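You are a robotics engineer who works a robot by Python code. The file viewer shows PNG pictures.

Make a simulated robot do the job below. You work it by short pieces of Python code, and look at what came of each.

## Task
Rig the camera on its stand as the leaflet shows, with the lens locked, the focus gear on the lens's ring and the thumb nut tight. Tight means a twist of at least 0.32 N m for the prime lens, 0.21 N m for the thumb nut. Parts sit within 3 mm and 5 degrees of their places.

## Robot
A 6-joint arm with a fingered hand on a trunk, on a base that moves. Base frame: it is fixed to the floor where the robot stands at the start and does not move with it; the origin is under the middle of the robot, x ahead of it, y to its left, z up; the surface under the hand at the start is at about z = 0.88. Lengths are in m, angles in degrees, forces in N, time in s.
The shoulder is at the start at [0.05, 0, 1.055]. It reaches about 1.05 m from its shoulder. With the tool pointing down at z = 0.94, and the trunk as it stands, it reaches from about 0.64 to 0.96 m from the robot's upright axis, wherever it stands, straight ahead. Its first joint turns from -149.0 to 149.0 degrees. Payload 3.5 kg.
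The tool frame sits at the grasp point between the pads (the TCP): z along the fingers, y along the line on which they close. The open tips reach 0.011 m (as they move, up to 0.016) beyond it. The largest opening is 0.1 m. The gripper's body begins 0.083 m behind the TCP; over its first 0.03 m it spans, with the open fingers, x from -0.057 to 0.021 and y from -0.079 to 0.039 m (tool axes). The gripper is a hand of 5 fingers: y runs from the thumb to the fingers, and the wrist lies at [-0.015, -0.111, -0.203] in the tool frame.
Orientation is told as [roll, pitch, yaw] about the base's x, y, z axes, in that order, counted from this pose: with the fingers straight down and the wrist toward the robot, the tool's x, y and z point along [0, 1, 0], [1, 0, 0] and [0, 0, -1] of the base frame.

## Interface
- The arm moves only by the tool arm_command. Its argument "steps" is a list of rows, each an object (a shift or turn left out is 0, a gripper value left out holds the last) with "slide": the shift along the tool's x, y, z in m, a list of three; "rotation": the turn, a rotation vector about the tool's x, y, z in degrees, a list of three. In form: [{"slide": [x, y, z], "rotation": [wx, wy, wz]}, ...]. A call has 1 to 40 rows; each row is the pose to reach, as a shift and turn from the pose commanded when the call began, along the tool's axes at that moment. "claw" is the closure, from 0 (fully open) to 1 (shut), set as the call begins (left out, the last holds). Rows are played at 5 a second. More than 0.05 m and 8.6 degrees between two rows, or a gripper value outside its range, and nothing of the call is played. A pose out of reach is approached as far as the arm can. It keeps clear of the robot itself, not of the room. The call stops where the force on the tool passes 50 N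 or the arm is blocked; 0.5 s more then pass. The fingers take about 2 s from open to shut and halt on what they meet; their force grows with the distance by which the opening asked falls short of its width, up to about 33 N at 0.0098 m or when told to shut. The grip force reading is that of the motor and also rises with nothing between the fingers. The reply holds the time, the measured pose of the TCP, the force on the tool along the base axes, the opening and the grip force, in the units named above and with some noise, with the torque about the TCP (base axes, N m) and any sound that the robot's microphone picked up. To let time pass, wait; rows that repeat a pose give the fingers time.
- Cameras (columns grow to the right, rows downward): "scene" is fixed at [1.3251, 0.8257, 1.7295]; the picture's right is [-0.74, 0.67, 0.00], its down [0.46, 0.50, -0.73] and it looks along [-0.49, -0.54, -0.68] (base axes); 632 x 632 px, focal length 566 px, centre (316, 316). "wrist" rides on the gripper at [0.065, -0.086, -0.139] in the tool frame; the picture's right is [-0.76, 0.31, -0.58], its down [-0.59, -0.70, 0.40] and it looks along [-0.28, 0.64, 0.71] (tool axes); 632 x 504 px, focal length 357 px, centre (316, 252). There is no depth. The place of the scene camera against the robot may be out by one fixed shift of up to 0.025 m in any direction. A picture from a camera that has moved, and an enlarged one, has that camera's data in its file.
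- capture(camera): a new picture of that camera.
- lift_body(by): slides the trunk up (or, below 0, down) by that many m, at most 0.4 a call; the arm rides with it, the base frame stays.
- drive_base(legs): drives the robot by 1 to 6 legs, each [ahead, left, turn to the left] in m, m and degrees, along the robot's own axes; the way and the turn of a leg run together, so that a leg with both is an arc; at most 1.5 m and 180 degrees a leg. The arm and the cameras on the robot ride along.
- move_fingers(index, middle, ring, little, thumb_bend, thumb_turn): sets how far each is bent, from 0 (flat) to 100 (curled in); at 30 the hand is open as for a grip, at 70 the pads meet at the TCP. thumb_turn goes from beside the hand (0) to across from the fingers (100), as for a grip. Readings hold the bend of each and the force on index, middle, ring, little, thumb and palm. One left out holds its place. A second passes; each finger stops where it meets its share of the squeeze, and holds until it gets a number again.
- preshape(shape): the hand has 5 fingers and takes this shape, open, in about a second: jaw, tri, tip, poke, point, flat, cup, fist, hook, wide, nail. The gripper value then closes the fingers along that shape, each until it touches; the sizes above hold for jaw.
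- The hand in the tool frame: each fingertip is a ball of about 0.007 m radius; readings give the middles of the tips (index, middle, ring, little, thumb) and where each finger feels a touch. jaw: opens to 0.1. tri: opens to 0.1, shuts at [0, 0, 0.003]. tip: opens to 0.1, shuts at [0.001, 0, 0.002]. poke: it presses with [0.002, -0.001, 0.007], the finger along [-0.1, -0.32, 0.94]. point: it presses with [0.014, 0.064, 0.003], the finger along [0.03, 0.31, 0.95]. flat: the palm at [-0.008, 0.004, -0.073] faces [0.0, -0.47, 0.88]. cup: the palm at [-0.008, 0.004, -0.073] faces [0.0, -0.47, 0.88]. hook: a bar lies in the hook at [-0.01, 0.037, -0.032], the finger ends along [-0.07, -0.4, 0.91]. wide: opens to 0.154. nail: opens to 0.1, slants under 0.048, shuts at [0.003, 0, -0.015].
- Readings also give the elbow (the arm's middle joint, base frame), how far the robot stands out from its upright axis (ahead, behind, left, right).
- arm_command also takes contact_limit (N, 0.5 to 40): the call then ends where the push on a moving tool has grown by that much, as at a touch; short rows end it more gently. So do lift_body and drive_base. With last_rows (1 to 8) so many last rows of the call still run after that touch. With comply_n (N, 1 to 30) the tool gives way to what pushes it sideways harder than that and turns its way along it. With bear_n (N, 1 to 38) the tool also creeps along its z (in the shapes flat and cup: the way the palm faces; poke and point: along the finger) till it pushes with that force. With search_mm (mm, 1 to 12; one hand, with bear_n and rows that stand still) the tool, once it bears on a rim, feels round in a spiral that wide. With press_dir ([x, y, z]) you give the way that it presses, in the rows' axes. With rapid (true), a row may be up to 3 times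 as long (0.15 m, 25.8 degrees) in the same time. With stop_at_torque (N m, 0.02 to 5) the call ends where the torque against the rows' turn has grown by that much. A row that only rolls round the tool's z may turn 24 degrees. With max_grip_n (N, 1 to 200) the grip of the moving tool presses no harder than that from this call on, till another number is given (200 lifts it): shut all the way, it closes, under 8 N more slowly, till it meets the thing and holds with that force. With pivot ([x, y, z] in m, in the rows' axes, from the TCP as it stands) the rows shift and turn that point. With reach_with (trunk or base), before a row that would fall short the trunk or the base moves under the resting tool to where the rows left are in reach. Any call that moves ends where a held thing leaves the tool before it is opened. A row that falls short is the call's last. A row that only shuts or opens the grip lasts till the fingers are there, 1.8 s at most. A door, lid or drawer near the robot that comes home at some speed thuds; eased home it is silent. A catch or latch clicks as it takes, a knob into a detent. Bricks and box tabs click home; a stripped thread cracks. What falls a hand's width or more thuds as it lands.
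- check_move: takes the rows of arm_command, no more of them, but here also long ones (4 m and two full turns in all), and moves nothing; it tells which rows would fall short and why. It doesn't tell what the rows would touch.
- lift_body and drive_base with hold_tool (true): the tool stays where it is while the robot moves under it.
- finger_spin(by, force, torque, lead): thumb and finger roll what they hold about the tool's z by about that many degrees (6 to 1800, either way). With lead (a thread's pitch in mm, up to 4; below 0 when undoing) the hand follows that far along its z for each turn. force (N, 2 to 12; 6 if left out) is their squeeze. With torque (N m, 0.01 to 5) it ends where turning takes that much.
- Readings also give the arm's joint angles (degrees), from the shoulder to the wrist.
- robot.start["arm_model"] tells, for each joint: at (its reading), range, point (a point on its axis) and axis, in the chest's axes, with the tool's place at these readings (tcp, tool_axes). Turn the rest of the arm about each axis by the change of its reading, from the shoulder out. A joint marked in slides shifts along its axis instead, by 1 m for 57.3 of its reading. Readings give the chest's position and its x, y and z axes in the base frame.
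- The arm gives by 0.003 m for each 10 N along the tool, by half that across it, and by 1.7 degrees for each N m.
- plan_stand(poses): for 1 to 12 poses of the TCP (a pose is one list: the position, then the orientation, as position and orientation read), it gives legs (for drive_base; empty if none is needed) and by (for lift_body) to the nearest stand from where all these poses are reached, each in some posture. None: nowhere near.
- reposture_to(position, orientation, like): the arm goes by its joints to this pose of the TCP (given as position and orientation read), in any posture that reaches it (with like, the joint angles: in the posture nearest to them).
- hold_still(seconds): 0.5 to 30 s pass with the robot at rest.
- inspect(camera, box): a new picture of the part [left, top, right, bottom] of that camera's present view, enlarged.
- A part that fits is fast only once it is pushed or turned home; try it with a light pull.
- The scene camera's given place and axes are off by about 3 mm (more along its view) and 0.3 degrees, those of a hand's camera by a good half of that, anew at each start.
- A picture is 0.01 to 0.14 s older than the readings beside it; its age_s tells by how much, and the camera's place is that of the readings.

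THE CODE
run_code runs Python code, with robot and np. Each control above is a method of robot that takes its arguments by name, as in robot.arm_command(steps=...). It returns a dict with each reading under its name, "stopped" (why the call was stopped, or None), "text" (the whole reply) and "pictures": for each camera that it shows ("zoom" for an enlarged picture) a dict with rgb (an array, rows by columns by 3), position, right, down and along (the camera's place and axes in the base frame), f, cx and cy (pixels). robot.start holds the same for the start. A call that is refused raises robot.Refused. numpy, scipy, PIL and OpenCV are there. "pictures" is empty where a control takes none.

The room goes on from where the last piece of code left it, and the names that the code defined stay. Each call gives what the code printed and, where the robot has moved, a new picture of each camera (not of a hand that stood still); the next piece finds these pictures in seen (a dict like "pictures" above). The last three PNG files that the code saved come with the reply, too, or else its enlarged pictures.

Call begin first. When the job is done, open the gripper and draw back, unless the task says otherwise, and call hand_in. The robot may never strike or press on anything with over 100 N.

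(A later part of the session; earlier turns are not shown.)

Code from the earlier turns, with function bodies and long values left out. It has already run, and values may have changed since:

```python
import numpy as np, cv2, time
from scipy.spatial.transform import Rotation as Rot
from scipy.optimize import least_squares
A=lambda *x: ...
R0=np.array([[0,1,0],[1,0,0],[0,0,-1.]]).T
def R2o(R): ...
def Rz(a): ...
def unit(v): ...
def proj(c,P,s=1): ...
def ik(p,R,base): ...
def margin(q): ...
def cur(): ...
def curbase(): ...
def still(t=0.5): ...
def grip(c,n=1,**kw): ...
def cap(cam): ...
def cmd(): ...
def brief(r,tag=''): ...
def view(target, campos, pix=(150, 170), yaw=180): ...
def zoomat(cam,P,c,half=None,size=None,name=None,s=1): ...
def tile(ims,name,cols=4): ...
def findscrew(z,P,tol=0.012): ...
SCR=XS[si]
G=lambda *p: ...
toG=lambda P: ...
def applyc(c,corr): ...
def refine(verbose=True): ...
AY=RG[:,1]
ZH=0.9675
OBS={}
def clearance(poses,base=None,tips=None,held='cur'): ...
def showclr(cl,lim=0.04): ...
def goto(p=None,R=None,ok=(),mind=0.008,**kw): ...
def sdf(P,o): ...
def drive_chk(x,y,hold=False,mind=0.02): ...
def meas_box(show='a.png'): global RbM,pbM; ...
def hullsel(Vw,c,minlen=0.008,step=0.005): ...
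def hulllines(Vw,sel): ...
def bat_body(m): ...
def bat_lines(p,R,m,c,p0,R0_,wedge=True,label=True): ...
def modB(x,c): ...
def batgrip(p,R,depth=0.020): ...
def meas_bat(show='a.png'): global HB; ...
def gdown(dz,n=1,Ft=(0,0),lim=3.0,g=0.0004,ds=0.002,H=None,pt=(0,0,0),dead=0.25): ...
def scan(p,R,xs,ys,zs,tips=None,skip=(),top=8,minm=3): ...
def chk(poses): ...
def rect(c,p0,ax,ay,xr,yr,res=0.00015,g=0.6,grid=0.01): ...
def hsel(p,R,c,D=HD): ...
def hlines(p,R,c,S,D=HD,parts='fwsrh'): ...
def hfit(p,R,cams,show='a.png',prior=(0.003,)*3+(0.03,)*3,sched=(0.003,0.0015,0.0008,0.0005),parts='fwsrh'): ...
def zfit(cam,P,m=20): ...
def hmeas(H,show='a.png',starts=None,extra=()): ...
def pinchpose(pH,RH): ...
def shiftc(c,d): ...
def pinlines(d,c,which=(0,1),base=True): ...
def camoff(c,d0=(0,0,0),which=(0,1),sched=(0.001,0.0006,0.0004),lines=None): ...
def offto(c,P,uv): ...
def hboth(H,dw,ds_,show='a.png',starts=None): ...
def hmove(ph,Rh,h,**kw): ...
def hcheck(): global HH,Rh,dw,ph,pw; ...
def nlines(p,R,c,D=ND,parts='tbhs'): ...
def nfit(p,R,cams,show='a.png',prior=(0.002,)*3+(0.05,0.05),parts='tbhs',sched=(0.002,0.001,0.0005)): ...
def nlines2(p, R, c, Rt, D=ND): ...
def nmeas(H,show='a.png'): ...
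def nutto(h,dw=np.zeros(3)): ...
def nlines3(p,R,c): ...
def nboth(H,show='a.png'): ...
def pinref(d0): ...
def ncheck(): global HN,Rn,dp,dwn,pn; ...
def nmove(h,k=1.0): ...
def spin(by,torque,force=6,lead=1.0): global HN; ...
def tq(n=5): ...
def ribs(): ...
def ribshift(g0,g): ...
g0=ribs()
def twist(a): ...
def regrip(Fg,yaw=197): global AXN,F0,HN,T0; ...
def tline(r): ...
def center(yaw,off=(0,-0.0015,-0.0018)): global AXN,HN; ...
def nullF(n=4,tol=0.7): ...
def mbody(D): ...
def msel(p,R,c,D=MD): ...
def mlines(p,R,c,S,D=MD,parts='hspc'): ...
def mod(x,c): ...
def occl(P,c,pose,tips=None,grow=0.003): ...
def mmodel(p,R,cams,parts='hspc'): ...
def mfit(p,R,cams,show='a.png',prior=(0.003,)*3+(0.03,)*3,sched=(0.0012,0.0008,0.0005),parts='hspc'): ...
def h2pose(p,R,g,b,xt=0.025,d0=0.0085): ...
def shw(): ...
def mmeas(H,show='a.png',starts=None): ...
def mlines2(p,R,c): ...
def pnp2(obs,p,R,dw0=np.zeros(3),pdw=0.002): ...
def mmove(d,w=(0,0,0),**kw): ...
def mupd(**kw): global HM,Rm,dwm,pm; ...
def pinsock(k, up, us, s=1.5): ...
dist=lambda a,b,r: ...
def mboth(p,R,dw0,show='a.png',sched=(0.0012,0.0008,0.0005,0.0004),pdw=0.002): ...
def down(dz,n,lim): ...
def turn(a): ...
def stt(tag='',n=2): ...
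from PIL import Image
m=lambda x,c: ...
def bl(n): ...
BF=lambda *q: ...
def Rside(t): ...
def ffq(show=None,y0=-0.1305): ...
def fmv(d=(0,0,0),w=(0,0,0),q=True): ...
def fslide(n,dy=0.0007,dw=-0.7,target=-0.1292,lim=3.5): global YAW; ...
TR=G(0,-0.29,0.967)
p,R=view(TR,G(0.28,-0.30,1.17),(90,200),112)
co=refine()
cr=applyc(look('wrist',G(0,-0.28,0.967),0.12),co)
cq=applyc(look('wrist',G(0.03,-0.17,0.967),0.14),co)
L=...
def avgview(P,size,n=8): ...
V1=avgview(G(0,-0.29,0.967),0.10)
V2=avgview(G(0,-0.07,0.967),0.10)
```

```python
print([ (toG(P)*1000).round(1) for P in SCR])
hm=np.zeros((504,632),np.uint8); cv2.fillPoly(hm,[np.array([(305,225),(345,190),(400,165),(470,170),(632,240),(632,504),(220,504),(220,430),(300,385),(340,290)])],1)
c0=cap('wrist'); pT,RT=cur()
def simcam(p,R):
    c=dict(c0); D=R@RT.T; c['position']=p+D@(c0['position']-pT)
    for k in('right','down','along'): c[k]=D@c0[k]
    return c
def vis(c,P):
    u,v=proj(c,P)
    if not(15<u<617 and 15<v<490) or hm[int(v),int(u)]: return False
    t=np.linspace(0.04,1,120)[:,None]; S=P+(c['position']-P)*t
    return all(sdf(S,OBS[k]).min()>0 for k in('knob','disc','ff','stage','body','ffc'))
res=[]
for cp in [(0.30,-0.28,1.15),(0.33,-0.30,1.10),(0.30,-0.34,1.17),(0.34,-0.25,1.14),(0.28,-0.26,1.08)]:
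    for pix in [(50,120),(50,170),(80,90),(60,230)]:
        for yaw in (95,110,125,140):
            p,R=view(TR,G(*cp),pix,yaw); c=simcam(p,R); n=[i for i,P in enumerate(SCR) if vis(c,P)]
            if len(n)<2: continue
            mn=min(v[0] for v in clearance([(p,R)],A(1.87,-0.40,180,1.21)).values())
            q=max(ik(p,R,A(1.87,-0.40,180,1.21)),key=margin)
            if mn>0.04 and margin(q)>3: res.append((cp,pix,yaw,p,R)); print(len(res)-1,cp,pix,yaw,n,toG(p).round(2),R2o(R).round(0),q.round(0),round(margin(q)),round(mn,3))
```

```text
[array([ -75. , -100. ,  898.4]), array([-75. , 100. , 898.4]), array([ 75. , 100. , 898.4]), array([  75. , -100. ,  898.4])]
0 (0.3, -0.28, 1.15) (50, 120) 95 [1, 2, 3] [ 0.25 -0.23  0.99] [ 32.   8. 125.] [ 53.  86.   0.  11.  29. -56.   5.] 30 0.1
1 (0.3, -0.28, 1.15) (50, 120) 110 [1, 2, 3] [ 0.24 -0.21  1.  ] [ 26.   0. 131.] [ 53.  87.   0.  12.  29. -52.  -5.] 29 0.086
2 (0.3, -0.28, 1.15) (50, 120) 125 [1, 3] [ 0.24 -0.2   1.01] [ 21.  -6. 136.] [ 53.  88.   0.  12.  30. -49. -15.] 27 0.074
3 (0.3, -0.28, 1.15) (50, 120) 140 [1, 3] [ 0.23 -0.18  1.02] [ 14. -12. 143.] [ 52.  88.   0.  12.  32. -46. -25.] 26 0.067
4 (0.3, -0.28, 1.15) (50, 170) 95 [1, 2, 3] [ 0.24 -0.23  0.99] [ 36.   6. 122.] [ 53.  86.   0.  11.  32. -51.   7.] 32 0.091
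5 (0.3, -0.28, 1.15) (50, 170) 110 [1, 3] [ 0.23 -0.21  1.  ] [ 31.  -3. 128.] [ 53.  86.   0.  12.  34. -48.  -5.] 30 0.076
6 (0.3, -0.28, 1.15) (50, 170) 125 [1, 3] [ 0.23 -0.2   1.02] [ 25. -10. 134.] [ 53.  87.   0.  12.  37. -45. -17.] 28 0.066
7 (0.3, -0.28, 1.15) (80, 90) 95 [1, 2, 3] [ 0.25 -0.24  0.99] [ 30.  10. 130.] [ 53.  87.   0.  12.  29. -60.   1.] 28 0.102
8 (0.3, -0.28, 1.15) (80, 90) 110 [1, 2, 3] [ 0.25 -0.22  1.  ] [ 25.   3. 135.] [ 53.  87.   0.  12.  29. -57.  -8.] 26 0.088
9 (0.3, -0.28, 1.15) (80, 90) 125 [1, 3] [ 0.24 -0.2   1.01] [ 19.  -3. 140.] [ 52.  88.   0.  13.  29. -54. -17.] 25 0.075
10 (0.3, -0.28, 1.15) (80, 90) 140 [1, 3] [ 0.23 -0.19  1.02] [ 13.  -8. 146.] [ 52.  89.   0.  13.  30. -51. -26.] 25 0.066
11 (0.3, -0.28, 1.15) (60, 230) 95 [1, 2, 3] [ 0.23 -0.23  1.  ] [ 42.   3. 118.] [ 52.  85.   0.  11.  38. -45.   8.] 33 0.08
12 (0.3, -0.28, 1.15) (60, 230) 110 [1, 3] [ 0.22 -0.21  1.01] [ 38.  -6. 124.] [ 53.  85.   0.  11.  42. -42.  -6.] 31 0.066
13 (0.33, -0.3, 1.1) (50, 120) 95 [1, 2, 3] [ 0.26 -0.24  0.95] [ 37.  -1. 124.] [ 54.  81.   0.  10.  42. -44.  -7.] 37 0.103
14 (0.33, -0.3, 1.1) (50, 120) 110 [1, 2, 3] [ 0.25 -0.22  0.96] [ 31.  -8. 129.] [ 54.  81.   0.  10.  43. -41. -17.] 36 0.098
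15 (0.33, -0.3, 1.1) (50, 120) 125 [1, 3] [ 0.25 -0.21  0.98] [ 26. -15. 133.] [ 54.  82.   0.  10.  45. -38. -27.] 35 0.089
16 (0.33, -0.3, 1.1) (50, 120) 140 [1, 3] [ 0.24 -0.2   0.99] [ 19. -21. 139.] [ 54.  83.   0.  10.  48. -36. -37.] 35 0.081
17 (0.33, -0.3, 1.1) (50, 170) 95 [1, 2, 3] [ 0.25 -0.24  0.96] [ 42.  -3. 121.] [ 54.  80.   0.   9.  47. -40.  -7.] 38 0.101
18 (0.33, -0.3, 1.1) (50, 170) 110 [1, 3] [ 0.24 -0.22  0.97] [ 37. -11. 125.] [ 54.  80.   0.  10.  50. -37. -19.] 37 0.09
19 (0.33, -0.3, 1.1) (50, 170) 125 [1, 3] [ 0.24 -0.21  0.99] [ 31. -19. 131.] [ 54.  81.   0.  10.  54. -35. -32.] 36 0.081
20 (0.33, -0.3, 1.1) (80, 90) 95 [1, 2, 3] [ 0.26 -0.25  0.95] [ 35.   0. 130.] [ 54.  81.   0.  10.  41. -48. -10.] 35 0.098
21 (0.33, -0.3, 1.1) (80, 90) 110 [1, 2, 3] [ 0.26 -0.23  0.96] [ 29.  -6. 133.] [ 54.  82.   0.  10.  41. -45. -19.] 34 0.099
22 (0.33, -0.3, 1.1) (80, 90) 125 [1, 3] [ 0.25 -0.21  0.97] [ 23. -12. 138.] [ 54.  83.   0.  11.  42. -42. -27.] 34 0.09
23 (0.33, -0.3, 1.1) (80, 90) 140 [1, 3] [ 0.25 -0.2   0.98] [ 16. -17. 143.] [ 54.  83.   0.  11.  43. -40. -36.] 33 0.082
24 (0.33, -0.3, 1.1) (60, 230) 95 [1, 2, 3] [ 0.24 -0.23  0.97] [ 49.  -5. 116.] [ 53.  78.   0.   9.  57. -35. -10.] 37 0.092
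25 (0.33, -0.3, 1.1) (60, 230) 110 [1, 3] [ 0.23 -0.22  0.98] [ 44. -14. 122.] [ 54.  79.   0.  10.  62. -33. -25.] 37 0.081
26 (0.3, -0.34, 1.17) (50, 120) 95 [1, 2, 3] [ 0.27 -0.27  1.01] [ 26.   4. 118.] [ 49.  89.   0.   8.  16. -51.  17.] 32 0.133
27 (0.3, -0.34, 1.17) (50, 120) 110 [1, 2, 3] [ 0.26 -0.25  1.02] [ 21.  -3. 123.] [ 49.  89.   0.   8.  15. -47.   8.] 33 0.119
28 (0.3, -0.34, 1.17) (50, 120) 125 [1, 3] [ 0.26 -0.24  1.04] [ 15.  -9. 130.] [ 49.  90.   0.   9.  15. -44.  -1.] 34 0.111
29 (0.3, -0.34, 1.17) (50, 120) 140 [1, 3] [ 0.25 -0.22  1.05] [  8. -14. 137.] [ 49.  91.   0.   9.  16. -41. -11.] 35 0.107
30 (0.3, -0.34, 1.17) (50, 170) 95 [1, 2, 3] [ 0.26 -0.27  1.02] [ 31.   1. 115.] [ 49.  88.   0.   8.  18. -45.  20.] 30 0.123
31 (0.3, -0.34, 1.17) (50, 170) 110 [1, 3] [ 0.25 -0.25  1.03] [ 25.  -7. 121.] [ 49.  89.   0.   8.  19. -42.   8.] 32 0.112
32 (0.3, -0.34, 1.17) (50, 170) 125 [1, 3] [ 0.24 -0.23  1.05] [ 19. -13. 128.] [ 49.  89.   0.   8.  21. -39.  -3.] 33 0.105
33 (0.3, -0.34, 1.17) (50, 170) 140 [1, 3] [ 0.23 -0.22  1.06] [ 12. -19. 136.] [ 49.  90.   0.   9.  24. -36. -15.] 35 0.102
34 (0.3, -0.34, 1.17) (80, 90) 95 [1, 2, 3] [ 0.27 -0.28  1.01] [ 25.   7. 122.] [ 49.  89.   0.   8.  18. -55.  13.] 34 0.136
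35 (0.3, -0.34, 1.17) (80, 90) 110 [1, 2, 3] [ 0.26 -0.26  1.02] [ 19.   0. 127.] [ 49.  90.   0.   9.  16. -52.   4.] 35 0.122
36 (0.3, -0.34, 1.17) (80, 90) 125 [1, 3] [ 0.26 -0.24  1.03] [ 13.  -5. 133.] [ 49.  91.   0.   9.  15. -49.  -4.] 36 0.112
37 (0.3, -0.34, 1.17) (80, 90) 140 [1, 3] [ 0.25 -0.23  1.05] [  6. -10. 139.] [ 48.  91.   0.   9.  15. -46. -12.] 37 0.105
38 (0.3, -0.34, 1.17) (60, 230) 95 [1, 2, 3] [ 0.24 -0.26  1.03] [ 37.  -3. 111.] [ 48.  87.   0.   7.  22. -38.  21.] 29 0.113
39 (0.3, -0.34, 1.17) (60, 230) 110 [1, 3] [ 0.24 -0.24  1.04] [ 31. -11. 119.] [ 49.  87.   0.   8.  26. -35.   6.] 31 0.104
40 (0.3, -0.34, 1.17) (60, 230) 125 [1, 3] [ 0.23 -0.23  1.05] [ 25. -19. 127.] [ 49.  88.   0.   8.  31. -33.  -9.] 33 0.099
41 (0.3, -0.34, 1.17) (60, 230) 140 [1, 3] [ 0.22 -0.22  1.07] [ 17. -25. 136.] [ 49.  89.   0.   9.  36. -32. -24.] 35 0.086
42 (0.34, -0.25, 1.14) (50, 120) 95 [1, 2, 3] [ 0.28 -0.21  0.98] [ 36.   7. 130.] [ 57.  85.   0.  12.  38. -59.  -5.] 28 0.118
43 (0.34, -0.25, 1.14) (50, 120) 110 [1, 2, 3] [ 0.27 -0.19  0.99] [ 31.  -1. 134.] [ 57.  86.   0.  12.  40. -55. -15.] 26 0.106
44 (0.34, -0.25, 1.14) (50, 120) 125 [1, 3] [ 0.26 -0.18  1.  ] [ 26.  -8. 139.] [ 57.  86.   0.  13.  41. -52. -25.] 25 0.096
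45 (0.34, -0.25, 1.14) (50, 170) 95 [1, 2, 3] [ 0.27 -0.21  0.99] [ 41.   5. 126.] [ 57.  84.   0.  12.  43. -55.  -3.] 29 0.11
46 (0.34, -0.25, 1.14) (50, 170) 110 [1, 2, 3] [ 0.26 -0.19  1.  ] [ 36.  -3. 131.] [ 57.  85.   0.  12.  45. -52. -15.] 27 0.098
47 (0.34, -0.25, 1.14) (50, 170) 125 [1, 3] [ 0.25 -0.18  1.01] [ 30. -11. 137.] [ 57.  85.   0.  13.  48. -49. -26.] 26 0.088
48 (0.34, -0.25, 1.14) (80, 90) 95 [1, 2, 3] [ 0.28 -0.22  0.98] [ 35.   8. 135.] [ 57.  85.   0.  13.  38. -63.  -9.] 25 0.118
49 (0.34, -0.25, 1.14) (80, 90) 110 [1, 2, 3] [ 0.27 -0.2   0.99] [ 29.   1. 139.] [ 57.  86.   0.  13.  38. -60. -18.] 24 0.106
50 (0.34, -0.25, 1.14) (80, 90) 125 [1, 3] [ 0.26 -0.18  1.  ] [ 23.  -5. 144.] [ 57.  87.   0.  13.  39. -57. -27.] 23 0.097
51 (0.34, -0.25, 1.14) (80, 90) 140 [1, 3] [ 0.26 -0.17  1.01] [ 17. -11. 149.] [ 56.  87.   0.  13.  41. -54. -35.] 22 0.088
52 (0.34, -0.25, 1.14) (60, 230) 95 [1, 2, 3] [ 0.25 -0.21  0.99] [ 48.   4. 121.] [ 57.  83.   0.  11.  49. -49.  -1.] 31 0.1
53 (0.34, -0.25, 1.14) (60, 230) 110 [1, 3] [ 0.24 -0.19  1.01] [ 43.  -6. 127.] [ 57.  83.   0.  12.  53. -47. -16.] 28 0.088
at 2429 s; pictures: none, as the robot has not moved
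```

```python
goto(G(0.25,-0.20,1.05),mind=0.035,quiet=True)
drive_chk(1.87,-0.36,hold=True)
RVW=[]; ims=[]
for i in (0,26,42):
    _,_,_,p,R=res[i]; goto(p,R,mind=0.04,quiet=True); still(0.7)
    c=cap('wrist'); t=cur()[0]; ob=[]
    for P in (SCR[0],SCR[2],SCR[3]):
        u,v=proj(c,P)
        if not(12<u<620 and 12<v<492): continue
        z=zoomat('wrist',P,c); b=findscrew(z,P,0.005)
        if b: ob.append((z,P,A(b[1]+.5,b[2]+.5)))
    def f(x):
        corr=(t,Rot.from_rotvec(x[3:]).as_matrix(),x[:3])
        return np.concatenate([(proj(applyc(z,corr),P)-uv)/z['f']/0.0004 for z,P,uv in ob]+[x[:3]/0.001,x[3:]/np.radians(0.15)])
    s=least_squares(f,np.zeros(6),x_scale=0.001); x=s.x; co=(t,Rot.from_rotvec(x[3:]).as_matrix(),x[:3])
    print(i,len(ob),[toG(o[1]).round(3) for o in ob],(x[:3]*1000).round(2),np.degrees(x[3:]).round(2),s.fun[:-6].round(1))
    cr=applyc(look('wrist',G(0,-0.285,0.967),0.085),co); RVW.append((cr,ob,co))
    ims.append(draw(bright(cr,.6),None,[circle(G(s_*0.03,-0.290,ZH-0.0015),AY,0.0066) for s_ in(1,-1)]))
tile(ims,'a.png',2)
```

```text
drive clr {}
drive t=2434.1 p=[1.2594, 0.1742, 1.0498] o=[30.6, -4.0, 128.3] F=[0.4, 0.1, 0.2] T=[-0.01, -0.01, 0.0] w=0.0996 g=0.0 
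  base [  1.868   -0.36   179.2      1.2107]
0 2 [array([0.075, 0.1  , 0.898]), array([ 0.075, -0.1  ,  0.898])] [0.12 1.81 0.63] [ 0.05  0.04 -0.11] [-0.1  0.1  0.3 -0.2]
26 2 [array([0.075, 0.1  , 0.898]), array([ 0.075, -0.1  ,  0.898])] [ 0.38  0.33 -0.01] [-0.01 -0.02 -0.09] [ 0.1  0.1  0.  -0.1]
42 2 [array([0.075, 0.1  , 0.898]), array([ 0.075, -0.1  ,  0.898])] [0.65 1.33 0.28] [ 0.14  0.   -0.09] [-0.  -0.2  0.2  0.1]
at 2441 s; pictures: scene, wrist, a.png
```

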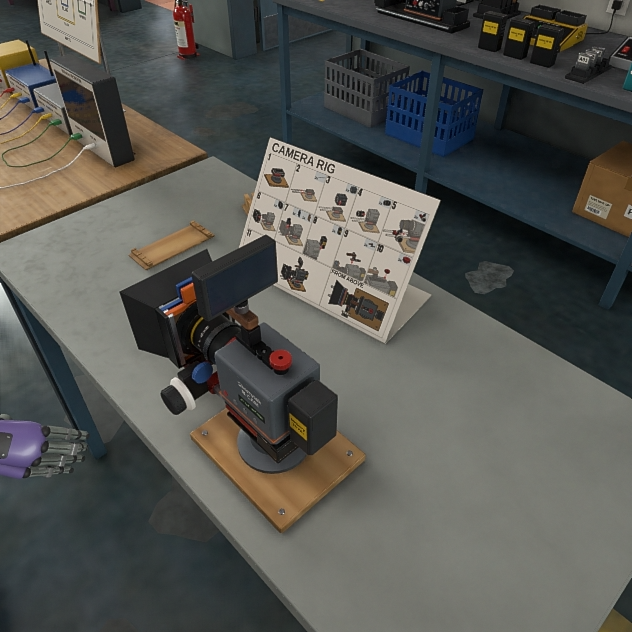

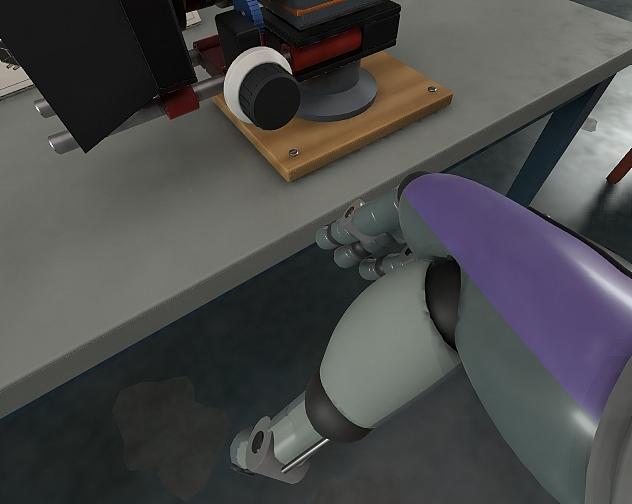

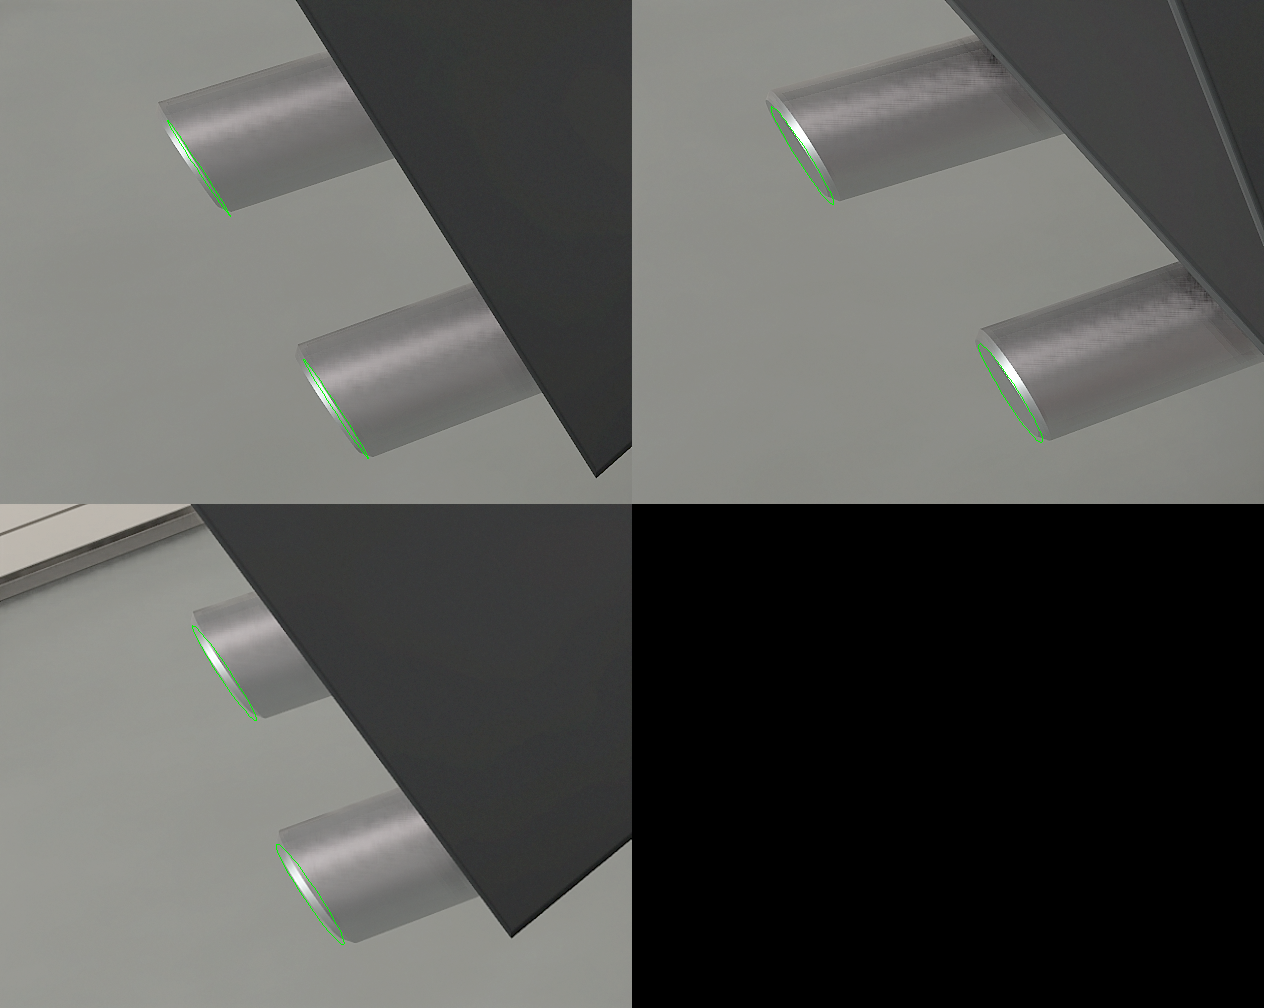

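```python
p,R=cmd()
goto(A(1.25,0.05,1.15),R,mind=0.04,quiet=True); goto(A(1.20,-0.15,1.26),Rz(160)@R0,mind=0.04,quiet=True)
r=grip(0,n=2,max_grip_n=200)
r=still(20); brief(r)
meas_box(None); ffq(); print('ribs',ribshift(g0,ribs()))
z=look('scene',G(0,-0.08,1.08),0.46); draw(bright(z,.65),'a.png',s=1.5)
c=cap('scene'); s0=robot.start['pictures']['scene']['rgb']
Image.fromarray(np.hstack([s0,c['rgb']]).astype(np.uint8)).save('b.png')
print(showclr(clearance([cur()]),0.3))
```

```text
grip t=2446.8 p=[1.1989, -0.1501, 1.2604] o=[0.0, 0.4, 159.9] F=[-0.01, -0.08, 0.03] T=[0.05, 0.01, 0.0] w=0.0999 g=0.0 
  ff [0.0, 0.1, 0.0, 0.0, 0.0, 0.1]
 t=2466.8 p=[1.1989, -0.15, 1.2605] o=[0.0, 0.4, 159.9] F=[0.01, 0.06, -0.01] T=[-0.04, 0.01, 0.0] w=0.0999 g=0.0 
  box 65 87 G [   0.3 -172.3 1051.9] rot [ 1.33  0.27 -1.21] clamp [  -0.4 -183.3  966.6]
  FF 49 54 clamp [  -0.1 -128.8  966.7] rot [-0.73  1.89  0.38] sleeve -128.6 gear [  48.9 -110.5 1021.2]
ribs -1.5
{'mb': (246, 'finger2')}
at 2467 s; pictures: scene, wrist, a.png, b.png
```

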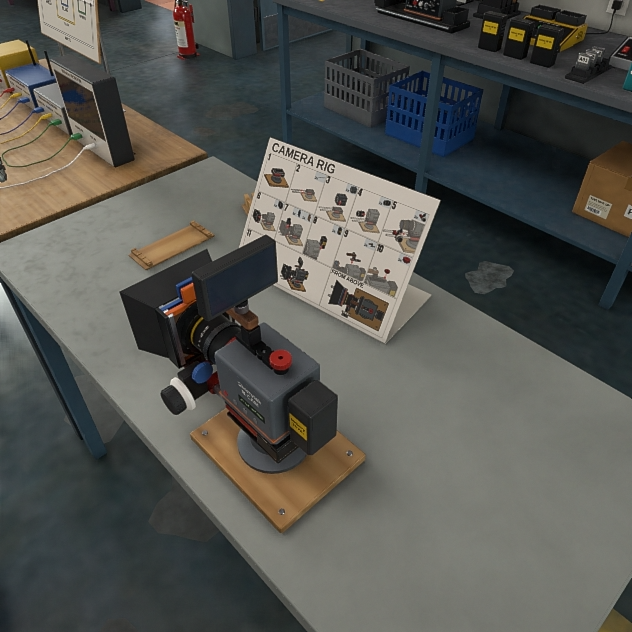

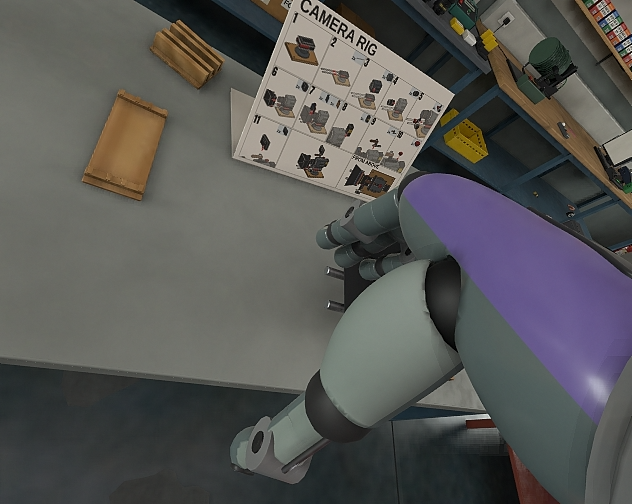

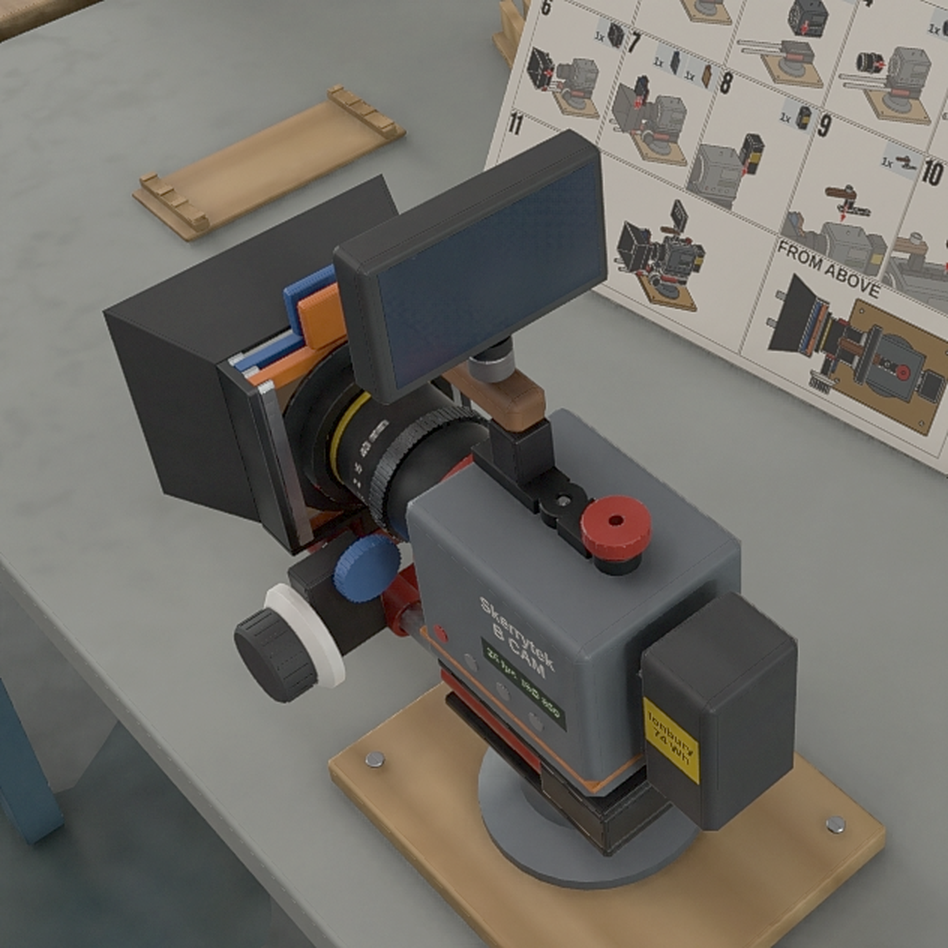

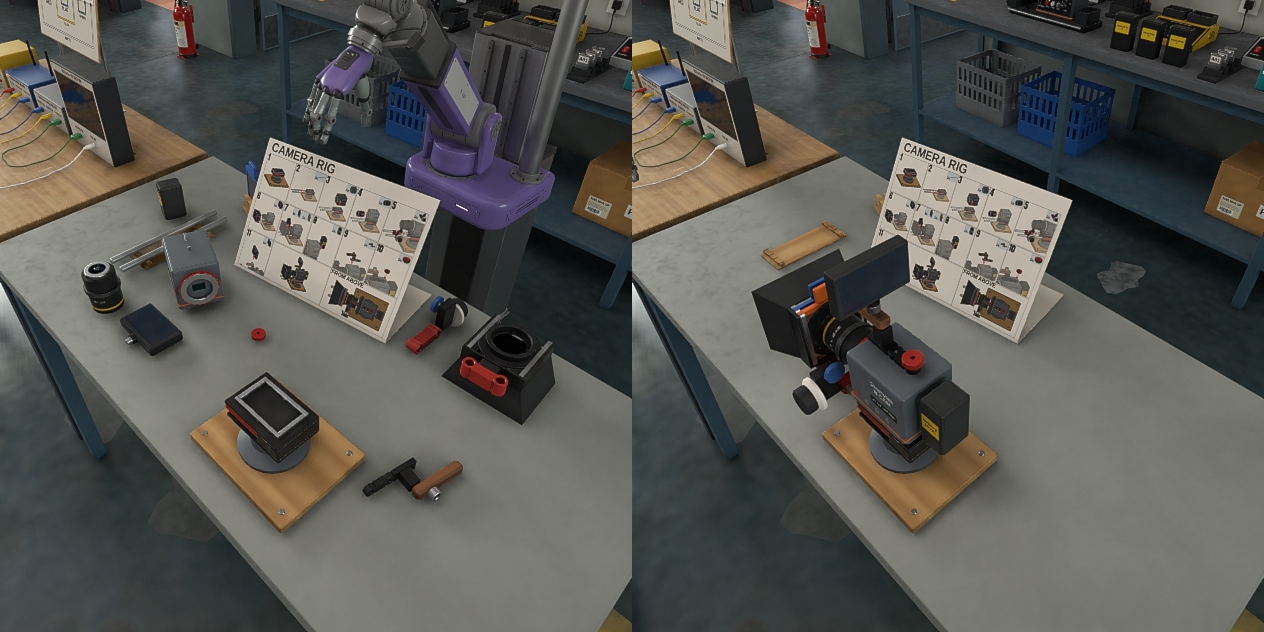

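Request:
hand_in()

```text
Handed in.
```

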